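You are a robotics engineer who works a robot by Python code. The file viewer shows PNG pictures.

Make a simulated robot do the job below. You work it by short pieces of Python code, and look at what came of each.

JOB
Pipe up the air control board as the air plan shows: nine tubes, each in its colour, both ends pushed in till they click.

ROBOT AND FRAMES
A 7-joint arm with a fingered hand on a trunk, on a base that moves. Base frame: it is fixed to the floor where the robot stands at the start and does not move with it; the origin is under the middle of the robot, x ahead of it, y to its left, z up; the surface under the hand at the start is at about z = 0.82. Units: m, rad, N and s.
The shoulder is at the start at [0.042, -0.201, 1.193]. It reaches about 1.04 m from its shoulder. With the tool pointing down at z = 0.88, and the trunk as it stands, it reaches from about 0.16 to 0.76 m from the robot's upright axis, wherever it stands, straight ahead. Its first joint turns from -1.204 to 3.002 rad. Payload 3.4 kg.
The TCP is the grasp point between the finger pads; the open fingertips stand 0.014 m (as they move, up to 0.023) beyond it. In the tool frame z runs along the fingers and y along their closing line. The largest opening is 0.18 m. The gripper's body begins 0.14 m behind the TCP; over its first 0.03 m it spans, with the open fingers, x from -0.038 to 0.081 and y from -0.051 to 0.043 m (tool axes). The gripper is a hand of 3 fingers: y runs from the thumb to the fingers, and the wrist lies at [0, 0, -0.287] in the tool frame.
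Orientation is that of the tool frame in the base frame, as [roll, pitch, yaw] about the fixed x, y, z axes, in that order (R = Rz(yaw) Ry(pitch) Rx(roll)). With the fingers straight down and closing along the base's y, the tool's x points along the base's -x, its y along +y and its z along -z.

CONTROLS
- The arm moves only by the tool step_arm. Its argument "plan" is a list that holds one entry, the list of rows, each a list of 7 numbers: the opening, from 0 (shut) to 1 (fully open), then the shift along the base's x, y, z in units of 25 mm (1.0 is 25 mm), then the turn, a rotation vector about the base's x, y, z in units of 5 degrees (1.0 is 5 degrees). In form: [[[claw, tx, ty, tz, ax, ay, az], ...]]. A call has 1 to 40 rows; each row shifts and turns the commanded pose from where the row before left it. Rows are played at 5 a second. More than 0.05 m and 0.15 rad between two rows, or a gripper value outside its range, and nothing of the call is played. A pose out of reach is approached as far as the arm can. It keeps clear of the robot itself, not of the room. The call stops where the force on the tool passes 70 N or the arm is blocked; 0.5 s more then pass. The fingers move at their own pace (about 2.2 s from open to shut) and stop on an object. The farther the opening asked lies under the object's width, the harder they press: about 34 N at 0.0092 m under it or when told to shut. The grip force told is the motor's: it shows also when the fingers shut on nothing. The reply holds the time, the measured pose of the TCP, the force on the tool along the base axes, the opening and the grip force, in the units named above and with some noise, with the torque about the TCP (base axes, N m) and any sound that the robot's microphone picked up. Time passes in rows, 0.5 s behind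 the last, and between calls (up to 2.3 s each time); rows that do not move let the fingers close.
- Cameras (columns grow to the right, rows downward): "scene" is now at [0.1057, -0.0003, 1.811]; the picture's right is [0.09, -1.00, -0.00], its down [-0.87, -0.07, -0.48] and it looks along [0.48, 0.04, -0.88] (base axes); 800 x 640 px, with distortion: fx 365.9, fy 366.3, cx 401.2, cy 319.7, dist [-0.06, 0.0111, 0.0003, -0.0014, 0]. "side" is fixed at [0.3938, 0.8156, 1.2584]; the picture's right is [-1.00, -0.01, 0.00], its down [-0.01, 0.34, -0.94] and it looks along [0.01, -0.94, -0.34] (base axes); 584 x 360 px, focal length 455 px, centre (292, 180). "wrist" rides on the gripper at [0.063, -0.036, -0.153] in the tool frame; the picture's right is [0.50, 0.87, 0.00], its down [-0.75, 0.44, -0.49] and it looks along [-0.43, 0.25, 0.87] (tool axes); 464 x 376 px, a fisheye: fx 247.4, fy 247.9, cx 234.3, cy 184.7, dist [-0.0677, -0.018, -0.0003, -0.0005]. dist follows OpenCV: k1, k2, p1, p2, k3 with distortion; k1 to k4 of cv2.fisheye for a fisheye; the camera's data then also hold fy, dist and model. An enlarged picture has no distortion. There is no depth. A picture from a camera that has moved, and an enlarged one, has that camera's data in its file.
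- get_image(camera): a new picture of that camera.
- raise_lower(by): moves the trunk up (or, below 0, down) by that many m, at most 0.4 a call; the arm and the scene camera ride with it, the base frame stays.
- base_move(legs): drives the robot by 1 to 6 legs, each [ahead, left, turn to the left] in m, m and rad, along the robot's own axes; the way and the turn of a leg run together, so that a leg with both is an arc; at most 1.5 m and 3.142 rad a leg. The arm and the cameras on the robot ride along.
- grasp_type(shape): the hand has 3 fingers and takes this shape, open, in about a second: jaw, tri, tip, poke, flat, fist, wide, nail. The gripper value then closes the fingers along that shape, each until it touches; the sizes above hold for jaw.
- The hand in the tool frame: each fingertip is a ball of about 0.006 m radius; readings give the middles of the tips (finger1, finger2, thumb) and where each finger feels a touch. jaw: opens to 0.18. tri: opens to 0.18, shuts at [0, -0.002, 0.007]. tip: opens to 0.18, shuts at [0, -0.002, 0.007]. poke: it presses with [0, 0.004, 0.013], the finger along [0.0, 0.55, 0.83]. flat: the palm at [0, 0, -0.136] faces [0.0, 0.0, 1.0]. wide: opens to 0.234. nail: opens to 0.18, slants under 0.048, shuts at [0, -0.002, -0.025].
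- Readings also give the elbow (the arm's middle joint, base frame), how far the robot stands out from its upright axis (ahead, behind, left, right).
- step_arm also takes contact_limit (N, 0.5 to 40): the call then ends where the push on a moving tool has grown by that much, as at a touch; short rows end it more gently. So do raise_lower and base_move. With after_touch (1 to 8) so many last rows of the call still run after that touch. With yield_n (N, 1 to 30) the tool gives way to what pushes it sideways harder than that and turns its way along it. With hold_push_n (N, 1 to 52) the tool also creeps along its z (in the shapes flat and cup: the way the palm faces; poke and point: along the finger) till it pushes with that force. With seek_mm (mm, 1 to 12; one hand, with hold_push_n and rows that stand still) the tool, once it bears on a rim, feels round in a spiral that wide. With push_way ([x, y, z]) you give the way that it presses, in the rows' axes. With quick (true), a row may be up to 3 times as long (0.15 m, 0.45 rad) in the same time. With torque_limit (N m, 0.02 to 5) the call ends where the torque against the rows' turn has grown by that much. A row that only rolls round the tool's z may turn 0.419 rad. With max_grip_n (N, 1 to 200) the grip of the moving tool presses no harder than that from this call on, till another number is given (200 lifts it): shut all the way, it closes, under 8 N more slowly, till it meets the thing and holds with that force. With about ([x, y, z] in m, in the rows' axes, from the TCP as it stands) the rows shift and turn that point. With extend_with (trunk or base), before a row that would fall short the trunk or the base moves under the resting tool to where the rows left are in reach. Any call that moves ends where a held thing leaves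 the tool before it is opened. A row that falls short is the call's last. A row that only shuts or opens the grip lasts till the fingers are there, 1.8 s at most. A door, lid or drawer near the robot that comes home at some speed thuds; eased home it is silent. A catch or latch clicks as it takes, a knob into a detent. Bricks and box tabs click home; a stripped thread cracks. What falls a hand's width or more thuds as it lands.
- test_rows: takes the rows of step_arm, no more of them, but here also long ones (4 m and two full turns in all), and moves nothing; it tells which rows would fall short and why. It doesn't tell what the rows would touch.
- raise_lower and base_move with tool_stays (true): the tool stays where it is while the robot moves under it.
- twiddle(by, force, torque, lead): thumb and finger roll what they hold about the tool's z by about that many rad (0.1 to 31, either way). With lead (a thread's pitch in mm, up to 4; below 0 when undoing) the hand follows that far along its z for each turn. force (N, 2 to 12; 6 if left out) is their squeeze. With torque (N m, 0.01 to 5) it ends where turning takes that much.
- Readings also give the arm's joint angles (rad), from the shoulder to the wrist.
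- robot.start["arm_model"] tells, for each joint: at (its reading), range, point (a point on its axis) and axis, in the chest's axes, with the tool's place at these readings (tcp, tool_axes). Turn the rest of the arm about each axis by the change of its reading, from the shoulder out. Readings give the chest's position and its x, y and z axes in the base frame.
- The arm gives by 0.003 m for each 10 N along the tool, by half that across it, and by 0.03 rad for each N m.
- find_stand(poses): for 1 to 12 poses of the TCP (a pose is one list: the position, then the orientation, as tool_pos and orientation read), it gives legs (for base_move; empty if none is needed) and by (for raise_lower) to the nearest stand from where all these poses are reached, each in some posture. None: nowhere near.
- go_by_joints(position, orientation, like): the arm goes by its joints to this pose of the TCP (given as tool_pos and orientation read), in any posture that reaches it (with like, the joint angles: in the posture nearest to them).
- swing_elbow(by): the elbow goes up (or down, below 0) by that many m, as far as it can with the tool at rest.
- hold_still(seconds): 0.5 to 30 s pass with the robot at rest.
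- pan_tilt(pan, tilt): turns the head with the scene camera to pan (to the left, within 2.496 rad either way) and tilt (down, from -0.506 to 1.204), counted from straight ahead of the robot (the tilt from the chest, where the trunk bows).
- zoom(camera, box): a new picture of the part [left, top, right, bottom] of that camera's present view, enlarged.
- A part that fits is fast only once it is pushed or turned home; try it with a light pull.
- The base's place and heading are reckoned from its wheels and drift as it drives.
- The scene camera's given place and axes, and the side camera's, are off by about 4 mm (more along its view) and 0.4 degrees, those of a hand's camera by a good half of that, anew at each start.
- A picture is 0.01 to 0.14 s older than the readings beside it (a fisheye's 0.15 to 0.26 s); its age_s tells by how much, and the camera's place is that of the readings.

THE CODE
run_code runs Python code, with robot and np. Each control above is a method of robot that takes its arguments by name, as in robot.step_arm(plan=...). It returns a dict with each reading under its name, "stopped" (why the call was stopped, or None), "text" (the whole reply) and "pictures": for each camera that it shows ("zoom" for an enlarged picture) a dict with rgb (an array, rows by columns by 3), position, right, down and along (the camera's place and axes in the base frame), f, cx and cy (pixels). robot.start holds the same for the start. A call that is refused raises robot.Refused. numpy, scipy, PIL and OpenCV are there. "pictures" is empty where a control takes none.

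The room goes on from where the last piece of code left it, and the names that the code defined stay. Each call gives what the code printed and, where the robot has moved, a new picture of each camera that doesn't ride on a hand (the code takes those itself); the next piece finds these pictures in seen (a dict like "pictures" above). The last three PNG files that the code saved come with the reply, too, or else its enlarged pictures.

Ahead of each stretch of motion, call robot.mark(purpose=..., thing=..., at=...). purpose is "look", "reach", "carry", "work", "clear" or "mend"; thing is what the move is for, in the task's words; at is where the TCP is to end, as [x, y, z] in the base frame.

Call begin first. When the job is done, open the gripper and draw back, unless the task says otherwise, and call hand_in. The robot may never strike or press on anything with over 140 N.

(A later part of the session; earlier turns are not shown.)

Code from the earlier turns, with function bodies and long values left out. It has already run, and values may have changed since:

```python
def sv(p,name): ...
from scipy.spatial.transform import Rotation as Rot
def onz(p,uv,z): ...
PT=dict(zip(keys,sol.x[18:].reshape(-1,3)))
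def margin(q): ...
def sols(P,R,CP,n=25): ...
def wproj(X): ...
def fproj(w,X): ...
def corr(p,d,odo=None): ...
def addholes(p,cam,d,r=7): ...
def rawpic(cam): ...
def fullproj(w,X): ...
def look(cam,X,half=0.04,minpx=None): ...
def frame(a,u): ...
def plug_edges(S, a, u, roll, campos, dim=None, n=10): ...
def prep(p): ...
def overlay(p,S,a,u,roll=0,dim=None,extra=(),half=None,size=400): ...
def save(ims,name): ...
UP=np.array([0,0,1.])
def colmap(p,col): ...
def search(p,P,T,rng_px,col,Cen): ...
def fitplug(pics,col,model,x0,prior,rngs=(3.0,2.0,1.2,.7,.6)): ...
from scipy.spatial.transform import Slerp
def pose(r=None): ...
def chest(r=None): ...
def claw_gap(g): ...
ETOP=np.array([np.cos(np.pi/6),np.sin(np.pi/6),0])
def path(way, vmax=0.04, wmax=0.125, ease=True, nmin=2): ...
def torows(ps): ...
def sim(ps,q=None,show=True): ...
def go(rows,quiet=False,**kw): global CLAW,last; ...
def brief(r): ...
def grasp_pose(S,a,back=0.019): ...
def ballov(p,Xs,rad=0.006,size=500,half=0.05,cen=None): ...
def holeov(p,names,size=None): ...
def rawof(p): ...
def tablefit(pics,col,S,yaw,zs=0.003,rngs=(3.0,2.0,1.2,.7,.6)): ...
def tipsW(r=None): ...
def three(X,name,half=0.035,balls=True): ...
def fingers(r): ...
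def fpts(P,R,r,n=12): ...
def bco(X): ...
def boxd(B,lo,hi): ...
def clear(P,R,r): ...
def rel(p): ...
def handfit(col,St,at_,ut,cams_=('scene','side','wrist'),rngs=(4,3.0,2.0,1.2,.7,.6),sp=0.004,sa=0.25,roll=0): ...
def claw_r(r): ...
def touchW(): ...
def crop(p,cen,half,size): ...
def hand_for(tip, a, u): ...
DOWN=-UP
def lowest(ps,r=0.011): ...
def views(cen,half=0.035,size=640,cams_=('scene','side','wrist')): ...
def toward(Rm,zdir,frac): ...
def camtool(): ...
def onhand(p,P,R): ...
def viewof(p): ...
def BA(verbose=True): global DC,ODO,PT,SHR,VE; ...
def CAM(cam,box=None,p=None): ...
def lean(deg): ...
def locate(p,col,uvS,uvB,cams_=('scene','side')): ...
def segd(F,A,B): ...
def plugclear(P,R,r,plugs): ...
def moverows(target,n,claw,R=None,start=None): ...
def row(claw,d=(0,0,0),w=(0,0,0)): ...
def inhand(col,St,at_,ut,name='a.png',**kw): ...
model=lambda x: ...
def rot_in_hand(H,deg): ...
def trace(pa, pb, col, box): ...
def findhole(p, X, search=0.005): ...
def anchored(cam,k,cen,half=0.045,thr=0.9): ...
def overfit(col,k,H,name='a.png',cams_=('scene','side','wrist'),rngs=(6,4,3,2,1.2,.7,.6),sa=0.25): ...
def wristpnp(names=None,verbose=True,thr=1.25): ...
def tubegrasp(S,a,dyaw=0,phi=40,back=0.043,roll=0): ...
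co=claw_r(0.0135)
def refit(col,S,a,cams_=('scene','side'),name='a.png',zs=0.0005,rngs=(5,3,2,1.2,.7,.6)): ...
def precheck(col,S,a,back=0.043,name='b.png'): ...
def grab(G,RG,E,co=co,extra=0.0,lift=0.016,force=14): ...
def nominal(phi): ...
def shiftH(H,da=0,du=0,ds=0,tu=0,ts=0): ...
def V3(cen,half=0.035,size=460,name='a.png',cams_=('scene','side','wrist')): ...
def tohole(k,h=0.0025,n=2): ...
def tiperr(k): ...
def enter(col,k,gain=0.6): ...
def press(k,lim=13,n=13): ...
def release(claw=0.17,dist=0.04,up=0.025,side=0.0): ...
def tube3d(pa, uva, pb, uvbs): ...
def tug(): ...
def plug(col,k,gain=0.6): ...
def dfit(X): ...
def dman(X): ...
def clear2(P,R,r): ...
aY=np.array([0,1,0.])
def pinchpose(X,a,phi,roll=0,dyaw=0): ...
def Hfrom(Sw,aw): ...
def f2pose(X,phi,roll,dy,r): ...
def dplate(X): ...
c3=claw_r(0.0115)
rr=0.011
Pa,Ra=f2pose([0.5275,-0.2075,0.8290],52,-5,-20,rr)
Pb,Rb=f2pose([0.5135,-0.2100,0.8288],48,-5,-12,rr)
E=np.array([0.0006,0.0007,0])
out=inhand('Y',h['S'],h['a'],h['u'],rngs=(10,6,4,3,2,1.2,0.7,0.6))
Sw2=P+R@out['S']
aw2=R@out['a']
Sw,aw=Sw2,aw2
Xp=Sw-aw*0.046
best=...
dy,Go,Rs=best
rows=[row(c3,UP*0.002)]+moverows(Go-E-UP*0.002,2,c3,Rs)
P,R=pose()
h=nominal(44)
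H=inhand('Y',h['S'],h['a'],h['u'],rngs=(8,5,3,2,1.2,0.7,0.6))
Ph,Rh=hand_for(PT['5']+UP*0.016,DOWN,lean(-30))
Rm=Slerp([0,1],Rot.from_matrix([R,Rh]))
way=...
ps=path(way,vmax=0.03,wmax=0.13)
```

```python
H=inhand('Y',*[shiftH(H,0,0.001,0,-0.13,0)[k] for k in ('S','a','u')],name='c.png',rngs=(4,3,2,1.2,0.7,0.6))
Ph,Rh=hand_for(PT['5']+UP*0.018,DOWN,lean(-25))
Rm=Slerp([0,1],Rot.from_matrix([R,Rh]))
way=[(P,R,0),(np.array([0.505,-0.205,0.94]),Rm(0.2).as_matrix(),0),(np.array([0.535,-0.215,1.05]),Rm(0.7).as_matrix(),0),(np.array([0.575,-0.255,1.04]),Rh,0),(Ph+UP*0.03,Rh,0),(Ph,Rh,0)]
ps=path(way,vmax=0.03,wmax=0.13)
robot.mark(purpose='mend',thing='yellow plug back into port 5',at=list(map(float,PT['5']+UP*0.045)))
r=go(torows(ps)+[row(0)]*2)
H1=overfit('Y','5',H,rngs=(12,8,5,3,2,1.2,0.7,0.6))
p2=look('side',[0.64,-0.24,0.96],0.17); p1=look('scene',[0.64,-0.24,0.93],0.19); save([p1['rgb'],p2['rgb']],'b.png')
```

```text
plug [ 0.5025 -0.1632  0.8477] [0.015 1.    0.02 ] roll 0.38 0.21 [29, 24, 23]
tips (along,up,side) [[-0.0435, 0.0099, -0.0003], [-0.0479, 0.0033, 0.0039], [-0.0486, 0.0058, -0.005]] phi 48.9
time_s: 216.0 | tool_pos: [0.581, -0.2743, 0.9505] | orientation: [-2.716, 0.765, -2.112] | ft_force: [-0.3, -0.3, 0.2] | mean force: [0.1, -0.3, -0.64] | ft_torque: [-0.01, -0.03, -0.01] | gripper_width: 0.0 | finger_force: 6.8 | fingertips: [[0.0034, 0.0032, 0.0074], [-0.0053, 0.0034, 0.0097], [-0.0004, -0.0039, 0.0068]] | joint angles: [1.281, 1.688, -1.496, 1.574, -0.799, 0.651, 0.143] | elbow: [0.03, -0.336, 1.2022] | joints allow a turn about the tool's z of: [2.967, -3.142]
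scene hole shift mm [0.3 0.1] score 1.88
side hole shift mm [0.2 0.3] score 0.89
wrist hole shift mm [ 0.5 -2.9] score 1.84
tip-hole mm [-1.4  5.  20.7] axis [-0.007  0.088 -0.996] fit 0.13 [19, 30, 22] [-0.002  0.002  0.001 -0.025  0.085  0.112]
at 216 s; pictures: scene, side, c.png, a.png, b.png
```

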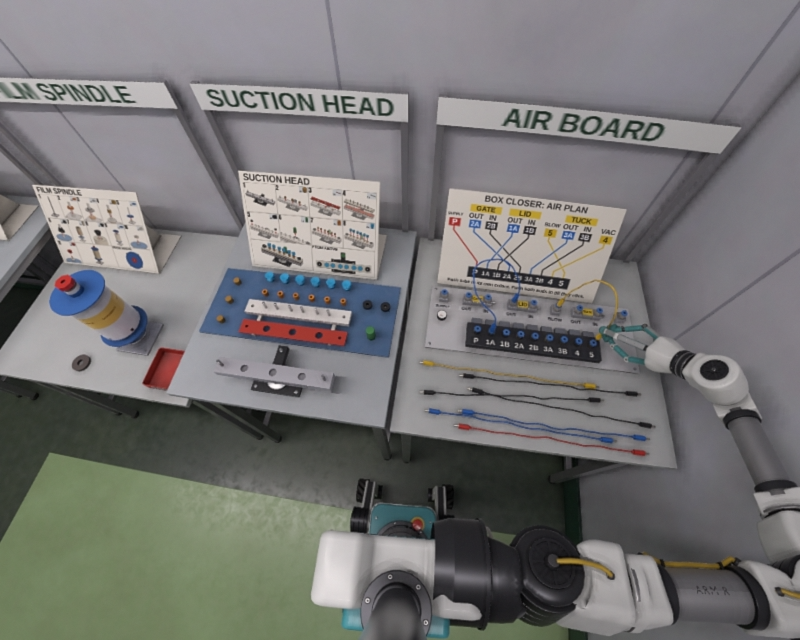

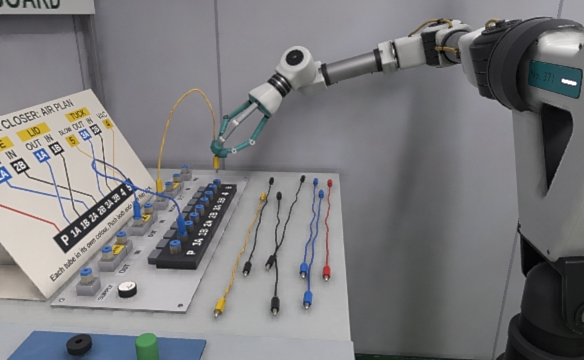

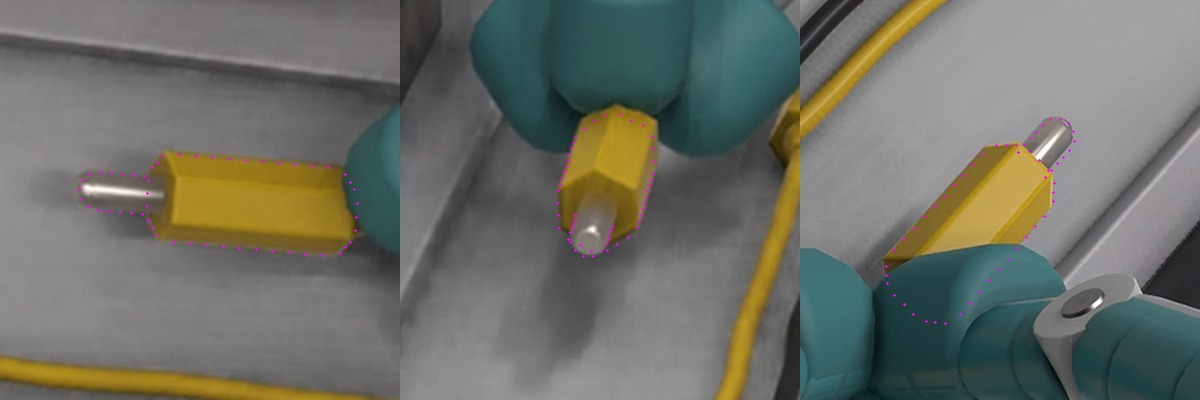

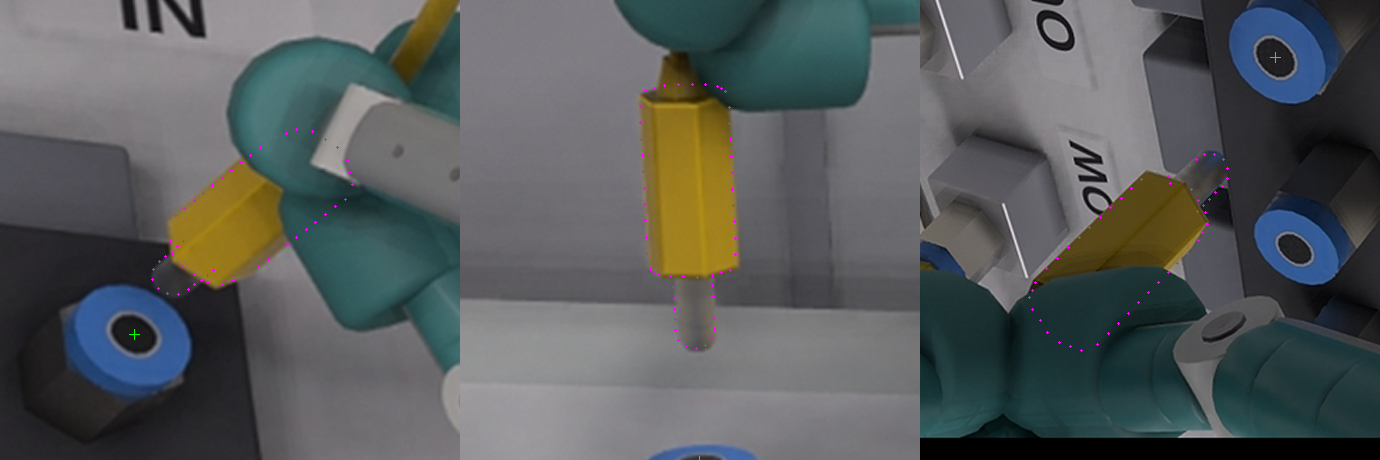

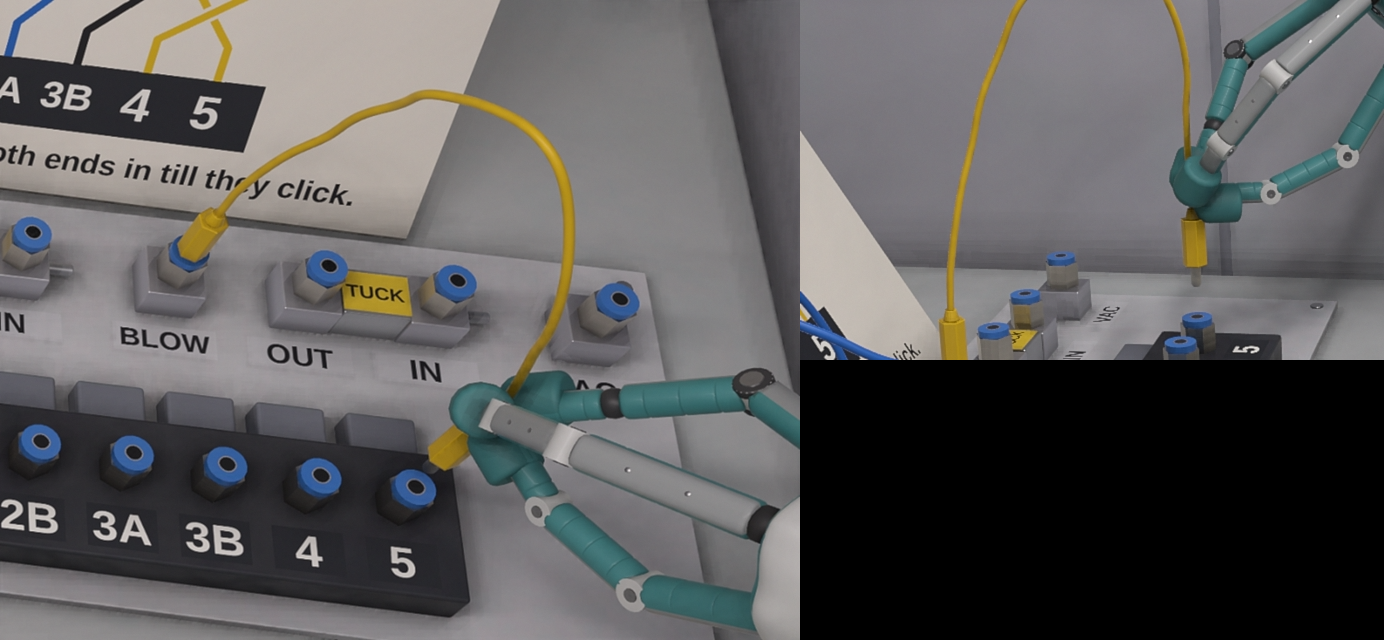

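```python
def seat(col,k,n=3):
    global H
    r=tohole(k,0.0035,n); print(r['tool_pos'],r['stopped'])
    H=overfit(col,k,H,name='c.png')
    e=tiperr(k); P,R=pose(); tilt=np.degrees(np.arccos(-(R@H['a'])[2]))
    if np.hypot(e[0],e[1])>0.0013 or tilt>4:
        if e[2]<0.002: print('low'); return
        P,R=pose(); Pt,Rt=hand_for(PT[k]+UP*max(e[2]-0.001,0.002),DOWN,R@H['u'])
        go(moverows(P+(Pt-P)*0.85,1,0,Rt)+[row(0)]*2,quiet=True)
        H=overfit(col,k,H,name='c.png'); e=tiperr(k)
        if np.hypot(e[0],e[1])>0.0014: print('off'); return
    H=plug(col,k)
H=H1
seat('Y','5')
```

```text
[0.5817, -0.2731, 0.9342] None
scene hole shift mm [0.1 0.3] score 1.68
side hole shift mm [0.2 0.2] score 1.02
wrist hole shift mm [ 1.4 -2.2] score 1.76
tip-hole mm [-0.  -0.2  5. ] axis [-0.011 -0.012 -1.   ] fit 0.07 [17, 31, 21] [-0.001 -0.001 -0.001  0.016 -0.011  0.173]
err [-0.0369 -0.2081  4.9591] depth mm 5.1 [0.2, -0.2, 0.4] stopped in row 9: the force on the tool changed by as much as was asked; the commanded pose now lies on the row's line, as far along as the tool got
time_s: 222.5 | tool_pos: [0.5813, -0.2732, 0.9139] | orientation: [-2.64, 0.703, -2.062] | ft_force: [-0.7, 0.0, 5.4] | ft_torque: [0.0, -0.04, -0.01] | gripper_width: 0.0 | finger_force: 20.0 | fingertips: [[0.0025, 0.0044, 0.0068], [-0.0044, 0.0026, 0.0078], [-0.0004, -0.0039, 0.0068]] | joint angles: [1.225, 1.677, -1.522, 1.6, -0.838, 0.531, 0.105] | elbow: [0.033, -0.3374, 1.1962] | joints allow a turn about the tool's z of: [2.967, -3.142] | heard: snap | stopped in row 12: the force on the tool changed by as much as was asked; the commanded pose now lies on the row's line, as far along as the tool got
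snap True
tug [0.5818, -0.2737, 0.9175] [-0.2, -0.8, -2.9] stopped in row 5: the force on the tool changed by as much as was asked; the commanded pose now lies on the row's line, as far along as the tool got
at 224 s; pictures: scene, side, c.png, a.png
```

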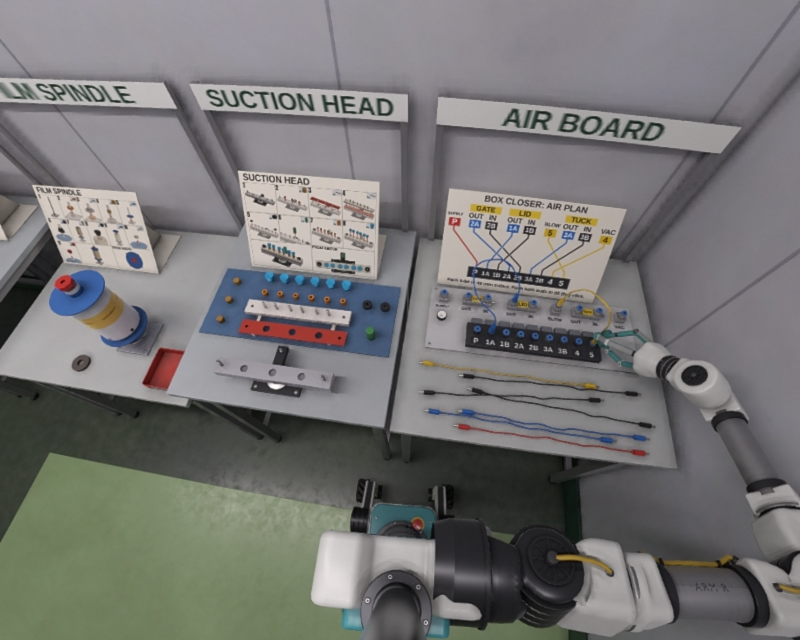

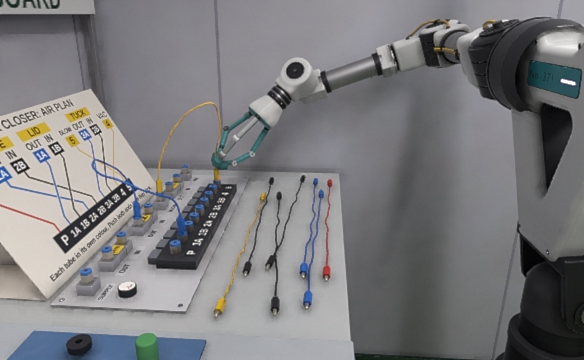

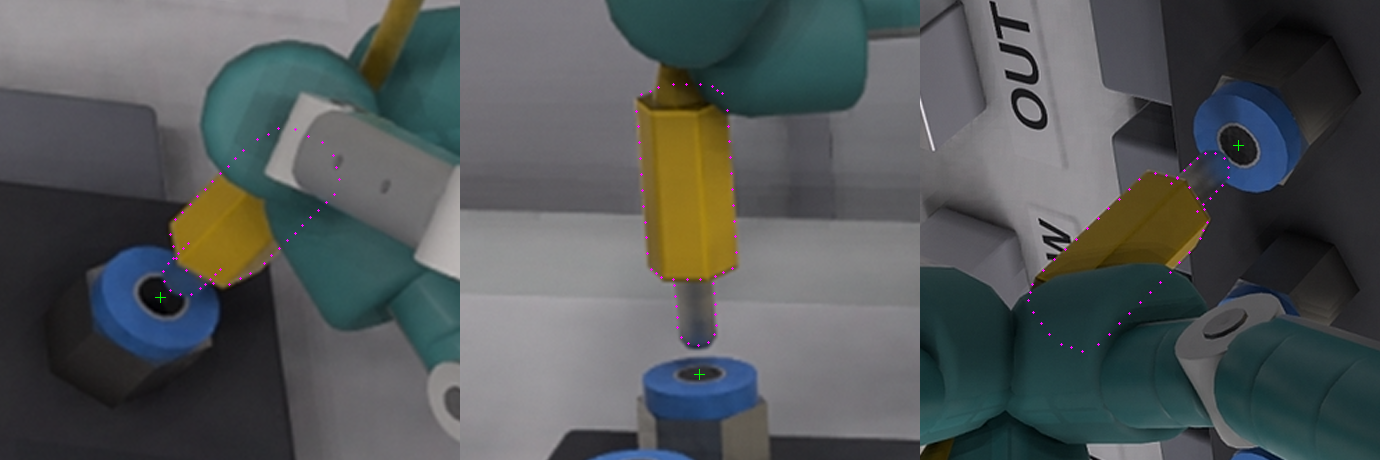

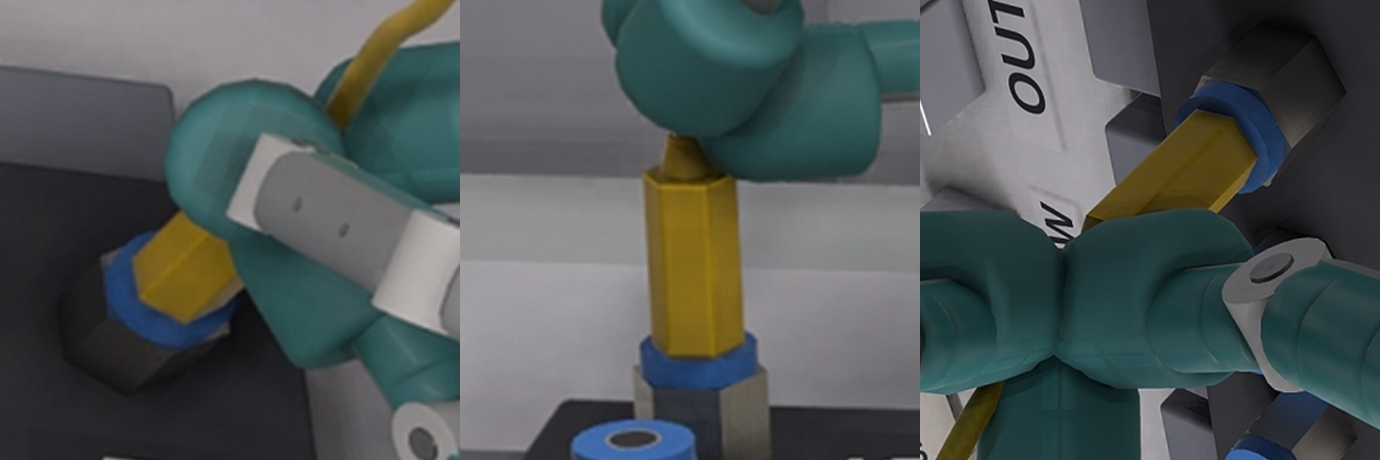

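```python
pR=look('scene',[0.40,-0.27,0.83],0.2); sv(pR,'b.png')
S_,a_=refit('B',np.array([0.335,-0.378,0.8273]),np.array([-0.08,-1,0]),rngs=(10,6,4,3,2,1.2,0.7,0.6))
G,RG=tubegrasp(S_,a_,0,42,back=0.0445)
print(S_,a_,G)
P,R=pose()
ub=R@ETOP; ub[2]=0; ub/=np.linalg.norm(ub); Pr=P+ub*0.04+UP*0.025
PRE=G+UP*0.016-a_*0.002
Rm=Slerp([0,1],Rot.from_matrix([R,RG])); print(np.degrees(np.linalg.norm(Rot.from_matrix(RG@R.T).as_rotvec())))
way=[(Pr,R,0.17),(np.array([0.47,-0.30,0.95]),Rm(0.35).as_matrix(),0.13),(PRE+UP*0.04-a_*0.015+np.array([0.02,0,0]),Rm(0.95).as_matrix(),co),(PRE,RG,co)]
ps=path(way,vmax=0.04,wmax=0.14); sim(ps[::2]+[ps[-1]])
```

```text
plug [ 0.3337 -0.3821  0.8269 -1.6772 -0.0242  0.1924] 0.17 [36, 37]
[ 0.3337 -0.3821  0.8269] [-0.1062 -0.9943  0.    ] [ 0.3387 -0.3353  0.8368]
109.68606553786391
True [ 1.24  1.78 -1.39  1.65 -1.06  0.77  0.21] elbow [-0.   -0.34  1.21] wrist [ 0.35 -0.36  1.17]
True [ 1.21  1.76 -1.23  1.67 -1.31  1.01  0.28] elbow [ 0.01 -0.34  1.22] wrist [ 0.36 -0.33  1.2 ]
True [ 1.2   1.72 -1.12  1.72 -1.51  1.25  0.29] elbow [ 0.02 -0.34  1.22] wrist [ 0.38 -0.3   1.22]
True [ 1.19  1.67 -1.04  1.78 -1.69  1.46  0.27] elbow [ 0.04 -0.34  1.21] wrist [ 0.39 -0.26  1.23]
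True [ 1.18  1.61 -1.01  1.86 -1.86  1.65  0.23] elbow [ 0.06 -0.34  1.2 ] wrist [ 0.4  -0.22  1.21]
True [ 1.15  1.55 -1.03  1.95 -2.03  1.8   0.19] elbow [ 0.08 -0.34  1.19] wrist [ 0.4  -0.17  1.18]
True [ 1.1   1.5  -1.09  2.05 -2.21  1.93  0.15] elbow [ 0.1  -0.34  1.17] wrist [ 0.39 -0.13  1.13]
True [ 1.02  1.49 -1.17  2.09 -2.36  1.94  0.14] elbow [ 0.1  -0.34  1.16] wrist [ 0.37 -0.12  1.06]
True [ 0.99  1.48 -1.2   2.09 -2.39  1.92  0.15] elbow [ 0.1  -0.34  1.16] wrist [ 0.36 -0.12  1.04]
at 224 s; pictures: b.png, a.png
```

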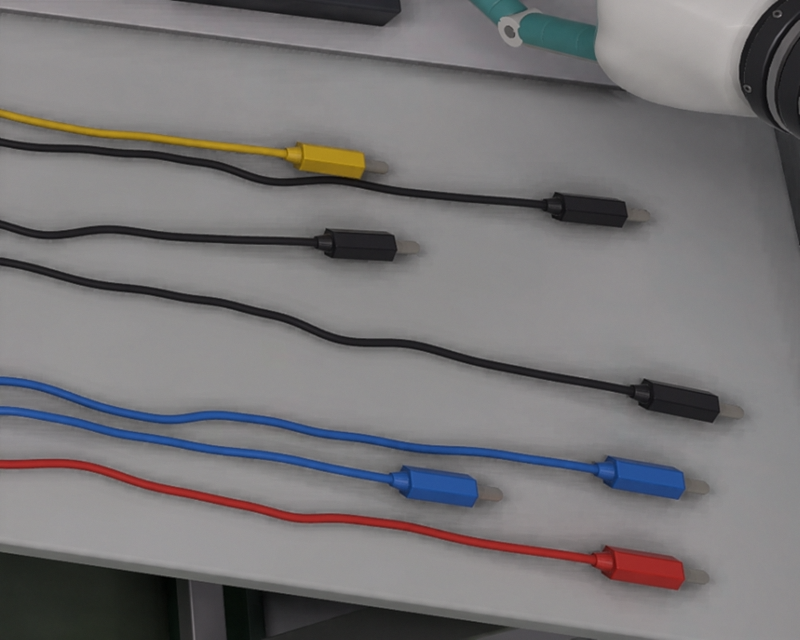

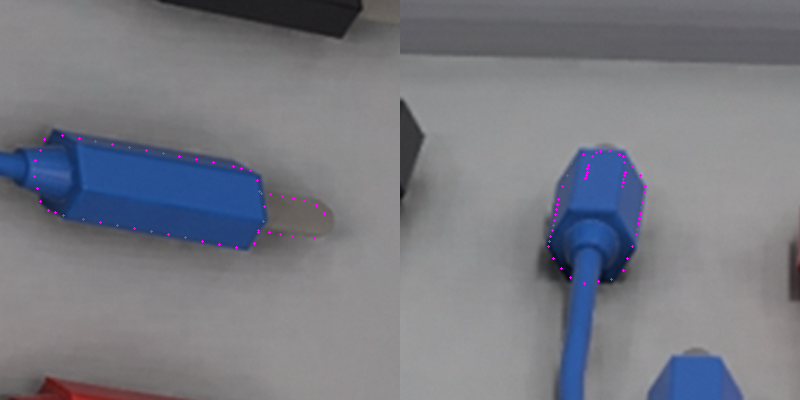

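```python
B3R=refit('B',onz(pR,(476,491),0.8273),np.array([-0.08,-1,0]),name='c.png',rngs=(6,4,3,2,1.2,0.7,0.6))
RR=refit('R',onz(pR,(683,574),0.8273),np.array([-0.08,-1,0]),name='c.png',rngs=(6,4,3,2,1.2,0.7,0.6))
K2R=refit('K',onz(pR,(718,408),0.8273),np.array([-0.1,-1,0]),name='c.png',rngs=(6,4,3,2,1.2,0.7,0.6))
pc=plugclear(G,RG,0.0135,[B3R,RR,K2R]); print(pc)
def topre(way_mid,G,RG,a_,thing,claw=None):
    claw=co if claw is None else claw
    P,R=pose(); PRE=G+UP*0.016-a_*0.002
    Rm=Slerp([0,1],Rot.from_matrix([R,RG]))
    way=[(P,R,0.17)]+[(np.array(X),(Rm(f).as_matrix() if np.isscalar(f) else f),0.13) for X,f in way_mid]+[(PRE+UP*0.035-a_*0.015,Rm(0.96).as_matrix(),claw),(PRE,RG,claw)]
    ps=path(way,vmax=0.04,wmax=0.14)
    t=robot.test_rows(plan=[torows(ps)])['text']
    if 'every row' not in t: print(t); return None
    robot.mark(purpose='reach',thing=thing,at=list(map(float,G)))
    r=go(torows(ps)+[row(claw)]*2); print('PRE',PRE); return r
if min(pc)>0.006:
    r=release()
    if r['stopped'] is None and np.linalg.norm(r['ft_force'])<2.5:
        topre([((0.47,-0.30,0.95),0.35)],G,RG,a_,'blue tube for 3A, right plug')
        precheck('B',S_,a_)
```

```text
plug [ 0.3237 -0.2915  0.8268 -1.6438 -0.0267  0.1394] 0.15 [35, 36]
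plug [ 0.2953 -0.3724  0.827  -1.6603 -0.01    0.1166] 0.14 [35, 36]
plug [ 0.3686 -0.4072  0.8267 -1.7419  0.0974  0.0187] 0.09 [35, 35]
[np.float64(0.0357), np.float64(0.012), np.float64(0.0389)]
released [0.54, -0.2879, 0.9413] [0.5, -0.1, 0.4] None False
time_s: 230.7 | tool_pos: [0.3403, -0.3339, 0.8526] | orientation: [2.632, -0.699, -0.968] | ft_force: [-0.4, -0.6, -0.7] | mean force: [0.06, -0.19, -0.62] | ft_torque: [0.02, 0.0, -0.01] | gripper_width: 0.0149 | finger_force: 0.1 | fingertips: [[0.0116, 0.0064, 0.0068], [-0.0118, 0.0065, 0.0067], [-0.0006, -0.0144, 0.0069]] | joint angles: [0.869, 1.478, -1.056, 2.1, -2.4, 1.948, 0.143] | elbow: [0.0998, -0.332, 1.1601] | joints allow a turn about the tool's z of: [2.793, -3.142]
PRE [ 0.3389 -0.3333  0.8528]
plug [ 0.3363 -0.3806  0.8272 -1.6809 -0.0131 -0.0603] 0.05 [22]
at 231 s; pictures: scene, side, c.png, b.png
```

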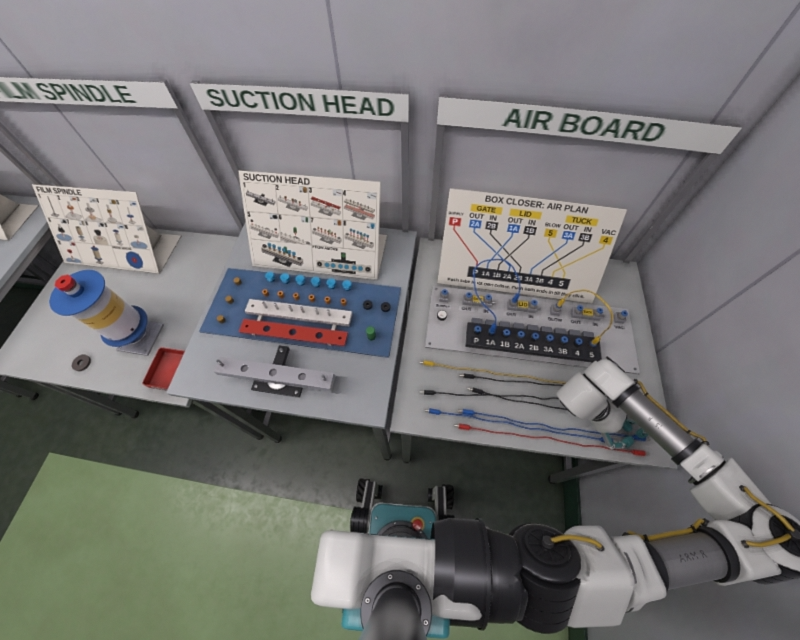

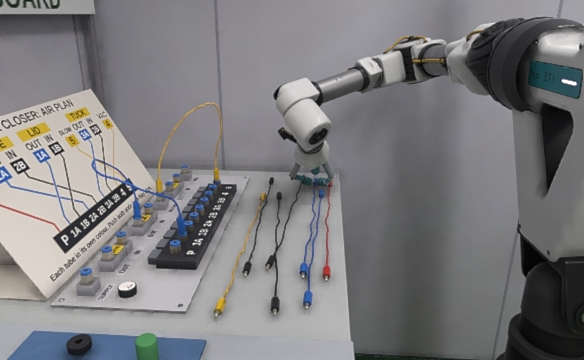

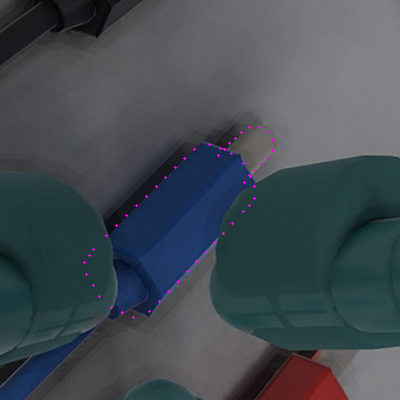

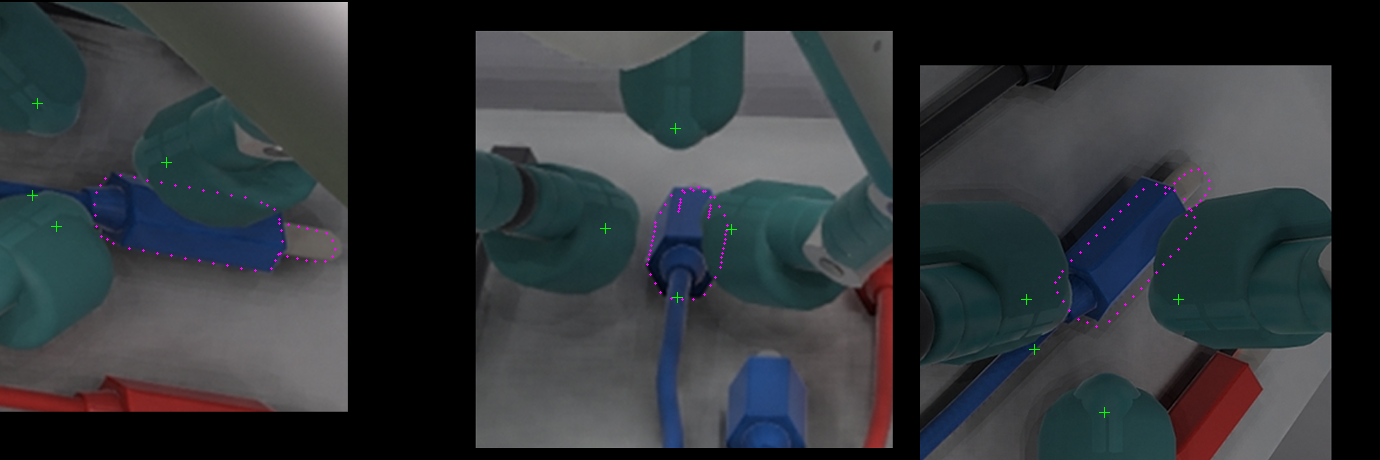

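```python
def pick(col,G,RG,E,a_,thing,to,claw=None,table=True):
    global H
    claw=co if claw is None else claw
    r=go(moverows(G-E+UP*0.003,2,claw,RG)+([row(claw,-UP*0.0015)]*6 if table else [row(claw,-UP*0.003),row(claw)]),contact_limit=2.5,quiet=True)
    print('down',r['tool_pos'],r['ft_force'],np.round(tipsW(),4).tolist(),touchW())
    d=1.0 if table else 0.5
    r=go([row(0,-UP*0.003*d),row(0,-UP*0.002*d),row(0,-UP*0.001*d),row(0)],max_grip_n=14,quiet=True)
    print('shut',r['tool_pos'],r['ft_force'],np.round(tipsW(),4).tolist(),touchW())
    robot.mark(purpose='carry',thing=thing,at=list(map(float,PT[to]+UP*0.07)))
    r=go([row(0,UP*0.01-a_*0.001)]*4+[row(0)]*2,quiet=True)
    print('up',r['tool_pos'],r['fingertips'])
    P,R=pose(); V3(P+a_*0.025-UP*0.012,0.045,name='b.png')
    h=nominal(36)
    H=inhand(col,h['S'],h['a'],h['u'],rngs=(12,8,5,3,2,1.2,0.7,0.6))
pick('B',G,RG,np.array([-0.001,-0.001,0]),a_,'blue tube, right plug to 3A','3A')
```

```text
down [0.3384, -0.3341, 0.8364] [-1.0, -0.6, -0.3] [[0.3372, -0.348, 0.8417], [0.3269, -0.3332, 0.8268], [0.3505, -0.3353, 0.826]] [None, None, [0.3488, -0.3375, 0.8185]]
shut [0.3397, -0.3335, 0.8345] [1.2, 0.4, 5.5] [[0.3369, -0.3419, 0.8327], [0.3326, -0.3369, 0.8283], [0.3419, -0.3382, 0.8278]] []
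up [0.3385, -0.3307, 0.8705] [[0.002, 0.0042, 0.0087], [-0.005, 0.0049, 0.0072], [-0.0004, -0.0033, 0.0078]]
plug [ 0.3264 -0.379   0.8585] [-0.212 -0.972 -0.103] roll 0.09 0.07 [22, 0, 12]
tips (along,up,side) [[-0.0413, 0.0048, 0.0002], [-0.0454, 0.001, 0.0048], [-0.046, 0.0006, -0.0046]] phi 36.6
at 236 s; pictures: scene, side, b.png, a.png
```

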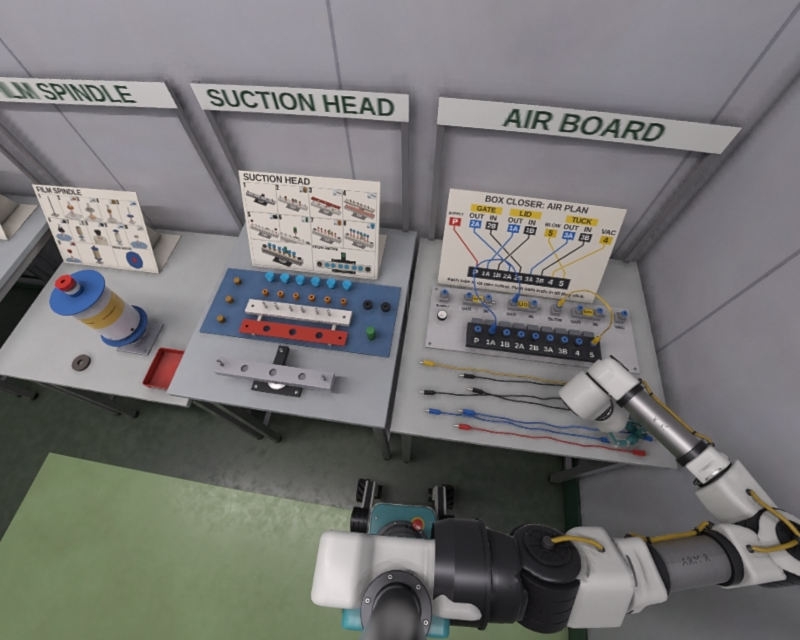

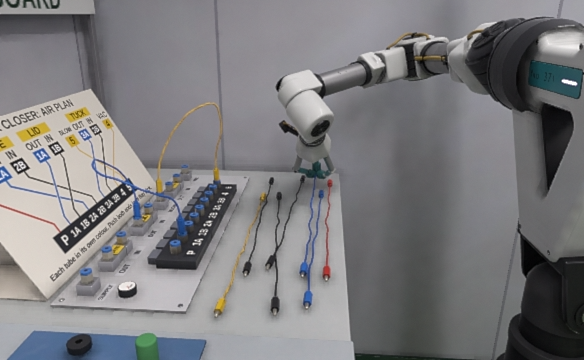

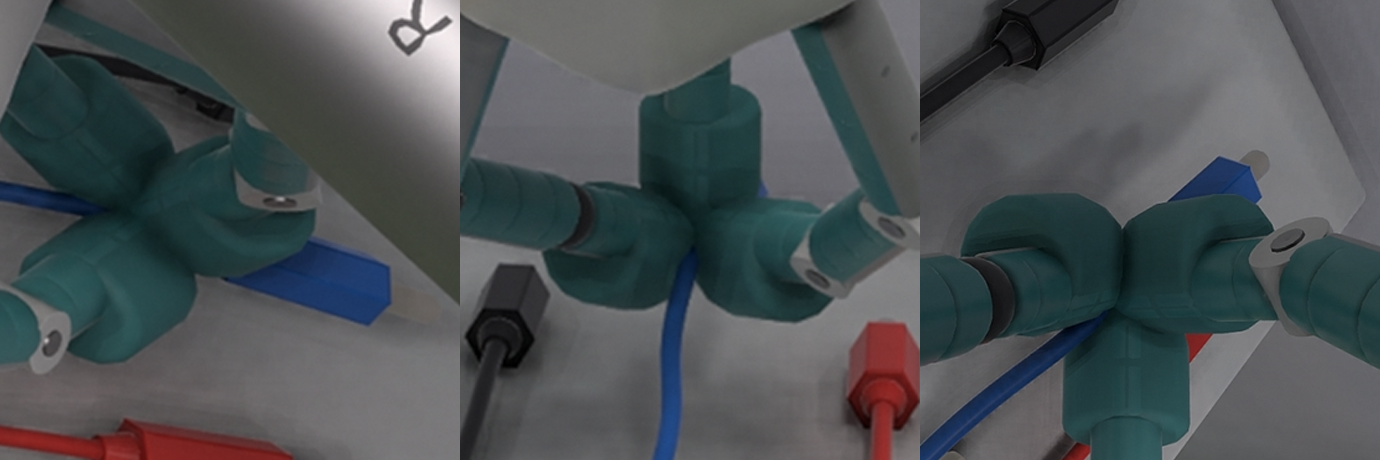

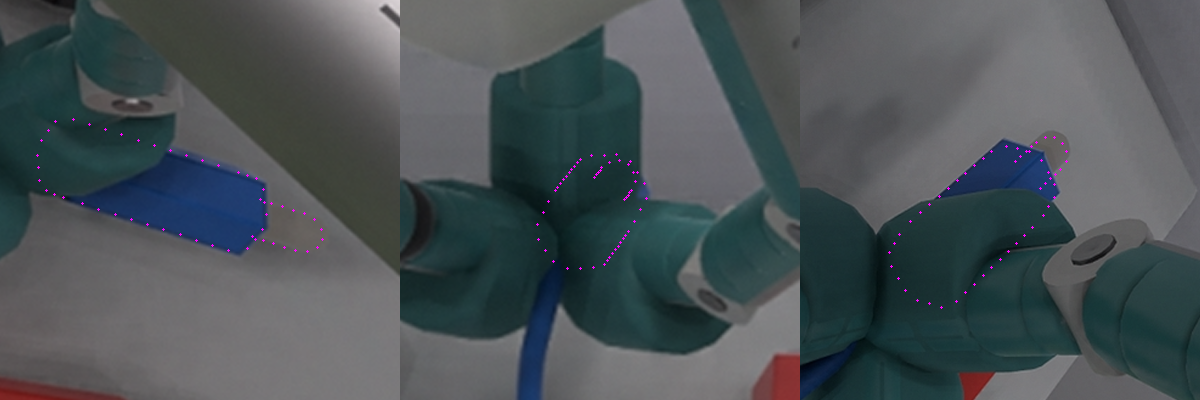

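```python
def arch(k1,k2,top=1.085,bulge=0.012,off=(0,0)):
    A,B=PT[k1][:2],PT[k2][:2]; m=(A+B)/2; d=(B-A)/2; L=np.linalg.norm(d); pts=[]
    for t in np.linspace(0,np.pi,40):
        s=np.sin(t); xy=m-d*np.cos(t)*(1+bulge/L*s*2.2)+np.array(off)*s
        pts.append([xy[0],xy[1],0.90+(top-0.90)*s**0.8])
    for k in (k1,k2):
        for z in (0.875,0.888): pts.append([PT[k][0],PT[k][1],z])
    return np.array(pts)
def poly(pts,n=8):
    pts=np.array(pts); return np.concatenate([np.linspace(pts[i],pts[i+1],n) for i in range(len(pts)-1)])
ARCH={'Y1':arch('5','BL',1.085,0.008,(-0.01,-0.01)),
      'e':poly([PT['1A']+UP*0.01,PT['1A']+UP*0.07,[0.66,0.05,0.955],[0.72,0.075,0.97],[0.775,0.06,0.995],[0.78,0.0,1.0],[0.735,-0.045,0.96],PT['LO']+UP*0.04,PT['LO']])}
CAMT=np.array([0.068,-0.039,-0.165])
def handpts(P,R,r=0.0045):
    F=np.concatenate(fpts(P,R,r))
    body=np.array([P-R[:,2]*d for d in np.linspace(0.155,0.32,8)])
    return {'fing':(F,0.007),'body':(body,0.048),'cam':((P+R@CAMT)[None],0.028)}
def archclear(ps,r=0.0045,names=None):
    out={}
    for i,p in enumerate(ps):
        for part,(X,rad) in handpts(p[0],p[1],r).items():
            for nm,A in ARCH.items():
                if names and nm not in names: continue
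                d=np.linalg.norm(X[:,None]-A[None],axis=2).min()-rad
                if d<out.get((nm,part),(9,0))[0]: out[(nm,part)]=(round(float(d),3),i)
            w=(X[:,1]-rad-(-0.46-0.07*X[:,0])).min()
            if w<out.get(('wall',part),(9,0))[0]: out[('wall',part)]=(round(float(w),3),i)
    print(len(ps),{k:v for k,v in out.items() if v[0]<0.04})
def carrypath(k,ln,mids,h=0.018,vmax=0.035):
    P,R=pose(); Ph,Rh=hand_for(PT[k]+UP*h,DOWN,lean(ln))
    Rm=Slerp([0,1],Rot.from_matrix([R,Rh]))
    way=[(P,R,0)]+[(np.array(X),(Rm(f).as_matrix() if np.isscalar(f) else f),0) for X,f in mids]+[(Ph+UP*0.02,Rh,0),(Ph,Rh,0)]
    return path(way,vmax=vmax,wmax=0.13)
ps=carrypath('3A',-10,[((0.37,-0.28,0.94),0.2),((0.50,-0.18,0.985),0.75)])
archclear(ps); sim(ps[::3]+[ps[-1]]); lowest(ps[::3],0.0045)
```

```text
18 {}
True [ 1.02  1.5  -0.92  2.11 -2.14  2.01  0.25] elbow [ 0.1  -0.33  1.18] wrist [ 0.38 -0.12  1.16]
True [ 1.08  1.48 -0.82  2.04 -1.96  1.94  0.5 ] elbow [ 0.1  -0.33  1.18] wrist [ 0.39 -0.12  1.22]
True [ 1.1   1.47 -0.77  2.   -1.84  1.78  0.76] elbow [ 0.1  -0.33  1.18] wrist [ 0.39 -0.14  1.25]
True [ 1.07  1.47 -0.75  1.97 -1.81  1.53  1.04] elbow [ 0.1  -0.33  1.18] wrist [ 0.4  -0.14  1.25]
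True [ 1.02  1.39 -0.77  1.92 -1.92  1.27  1.35] elbow [ 0.13 -0.33  1.16] wrist [ 0.43 -0.14  1.21]
True [ 0.96  1.41 -0.79  1.94 -1.96  1.15  1.43] elbow [ 0.12 -0.33  1.16] wrist [ 0.42 -0.14  1.18]
[ 0.324 -0.392  0.857] fingers: table 0.043 manifold 0.156 fit 0.195
[ 0.342 -0.345  0.905] fingers: table 0.102 manifold 0.179 fit 0.201
[ 0.378 -0.291  0.919] fingers: table 0.131 manifold 0.177 fit 0.202
[ 0.429 -0.24   0.925] fingers: table 0.15 manifold 0.159 fit 0.176
[ 0.495 -0.192  0.923] fingers: table 0.156 manifold 0.139 fit 0.141
[ 0.593 -0.146  0.91 ] fingers: table 0.144 manifold 0.119 fit 0.098
at 236 s; pictures: none, as the robot has not moved
```

```python
print(robot.test_rows(plan=[torows(ps)])['text'][:100])
r=go(torows(ps)+[row(0)]*2)
H=overfit('B','3A',H,rngs=(12,8,5,3,2,1.2,0.7,0.6))
```

```text
every row is in reach
fingertips at the last pose, as now bent (base frame): [[0.594, -0.143, 0.941]
time_s: 239.5 | tool_pos: [0.5943, -0.1443, 0.9525] | orientation: [-2.695, 0.473, -2.373] | ft_force: [-0.4, 0.6, 0.0] | mean force: [-0.31, 0.13, -0.33] | ft_torque: [0.0, 0.02, -0.01] | gripper_width: 0.0001 | finger_force: 6.5 | fingertips: [[0.002, 0.0042, 0.0087], [-0.0056, 0.0055, 0.0077], [-0.0004, -0.0033, 0.0078]] | joint angles: [0.904, 1.4, -0.714, 1.951, -1.972, 1.183, 1.443] | elbow: [0.1229, -0.3244, 1.1508] | joints allow a turn about the tool's z of: [1.571, -4.363]
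scene hole shift mm [-0. -0.] score 1.86
side hole shift mm [0.2 0.2] score 1.16
wrist hole shift mm [-0.6 -1.2] score 1.9
tip-hole mm [-2.   1.7 20.6] axis [-0.083  0.001 -0.997] fit 0.11 [16, 23, 13] [ 0.001  0.     0.001  0.084  0.004 -0.189]
at 240 s; pictures: scene, side, a.png
```

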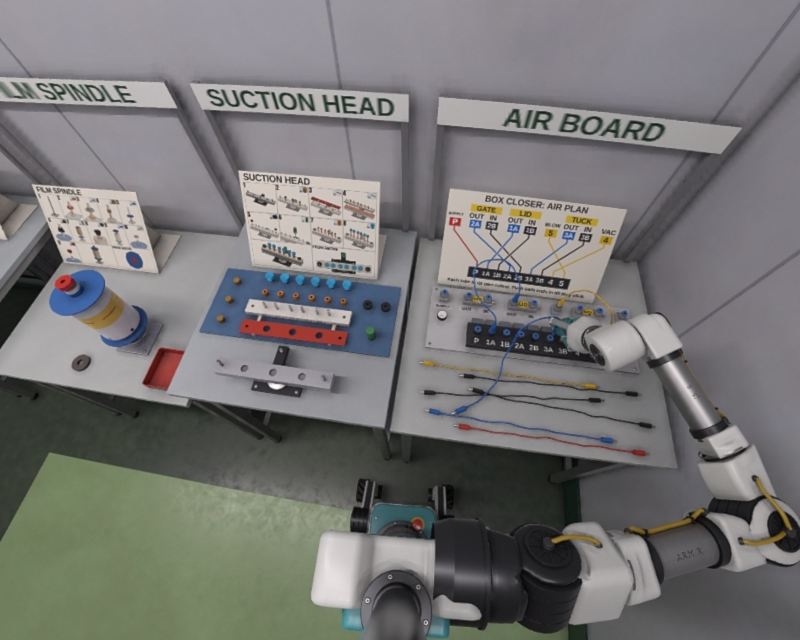

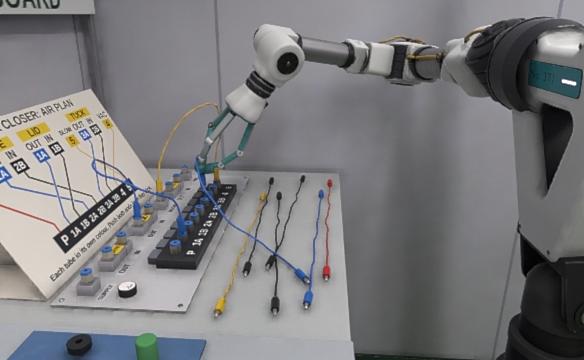

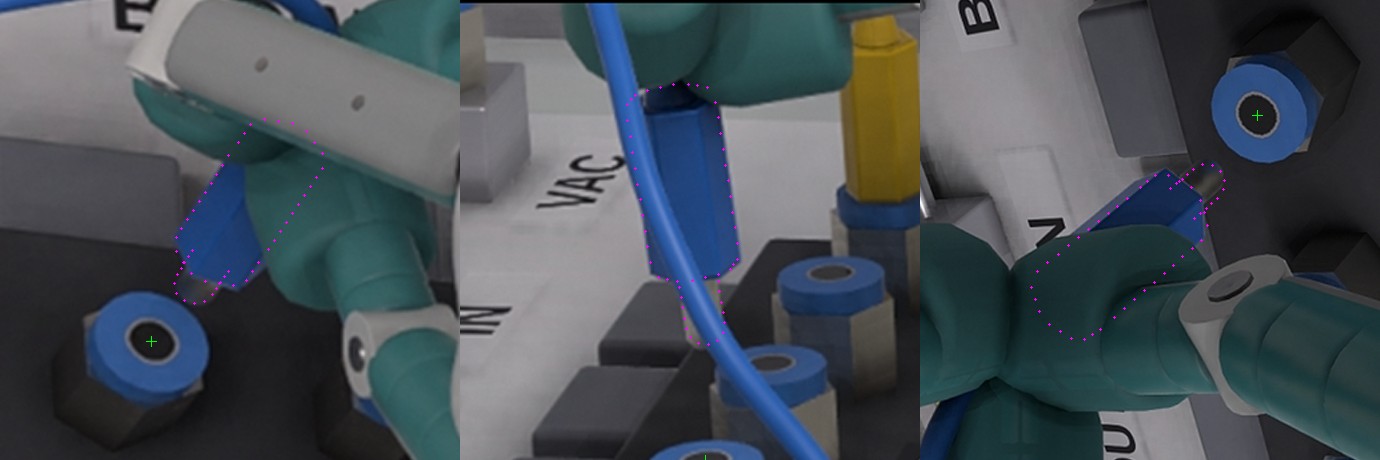

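```python
robot.mark(purpose='work',thing='blue plug into 3A',at=list(map(float,PT['3A']+UP*0.045)))
seat('B','3A')
```

```text
[0.5894, -0.1476, 0.9334] None
scene hole shift mm [-0.2  0.2] score 1.5
side hole shift mm [-1.2  0.4] score 0.82
wrist hole shift mm [ 1.2 -2.8] score 1.24
tip-hole mm [ 0.2 -0.8  3. ] axis [ 0.03  -0.003 -1.   ] fit 0.15 [11, 21, 13] [-0.001 -0.     0.001 -0.029 -0.003  0.895]
err [ 0.2193 -0.7574  3.0332] depth mm 6.6 [0.0, -0.6, -0.5] stopped in row 8: the force on the tool changed by as much as was asked; the commanded pose now lies on the row's line, as far along as the tool got
time_s: 246.0 | tool_pos: [0.5899, -0.1446, 0.9144] | orientation: [-2.617, 0.54, -2.331] | ft_force: [-0.5, 0.6, 4.5] | ft_torque: [0.04, -0.02, 0.01] | gripper_width: 0.0001 | finger_force: 20.5 | fingertips: [[0.0012, 0.0029, 0.0073], [-0.0048, 0.0045, 0.0081], [-0.0001, -0.0035, 0.0067]] | joint angles: [0.785, 1.47, -0.754, 2.014, -2.101, 0.962, 1.56] | elbow: [0.1009, -0.3284, 1.1629] | joints allow a turn about the tool's z of: [1.396, -4.538] | heard: snap | stopped in row 13: the force on the tool changed by as much as was asked; the commanded pose now lies on the row's line, as far along as the tool got
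snap True
tug [0.5899, -0.1464, 0.9175] [0.0, -0.2, -2.6] stopped in row 5: the force on the tool changed by as much as was asked; the commanded pose now lies on the row's line, as far along as the tool got
at 247 s; pictures: scene, side, c.png, a.png
```

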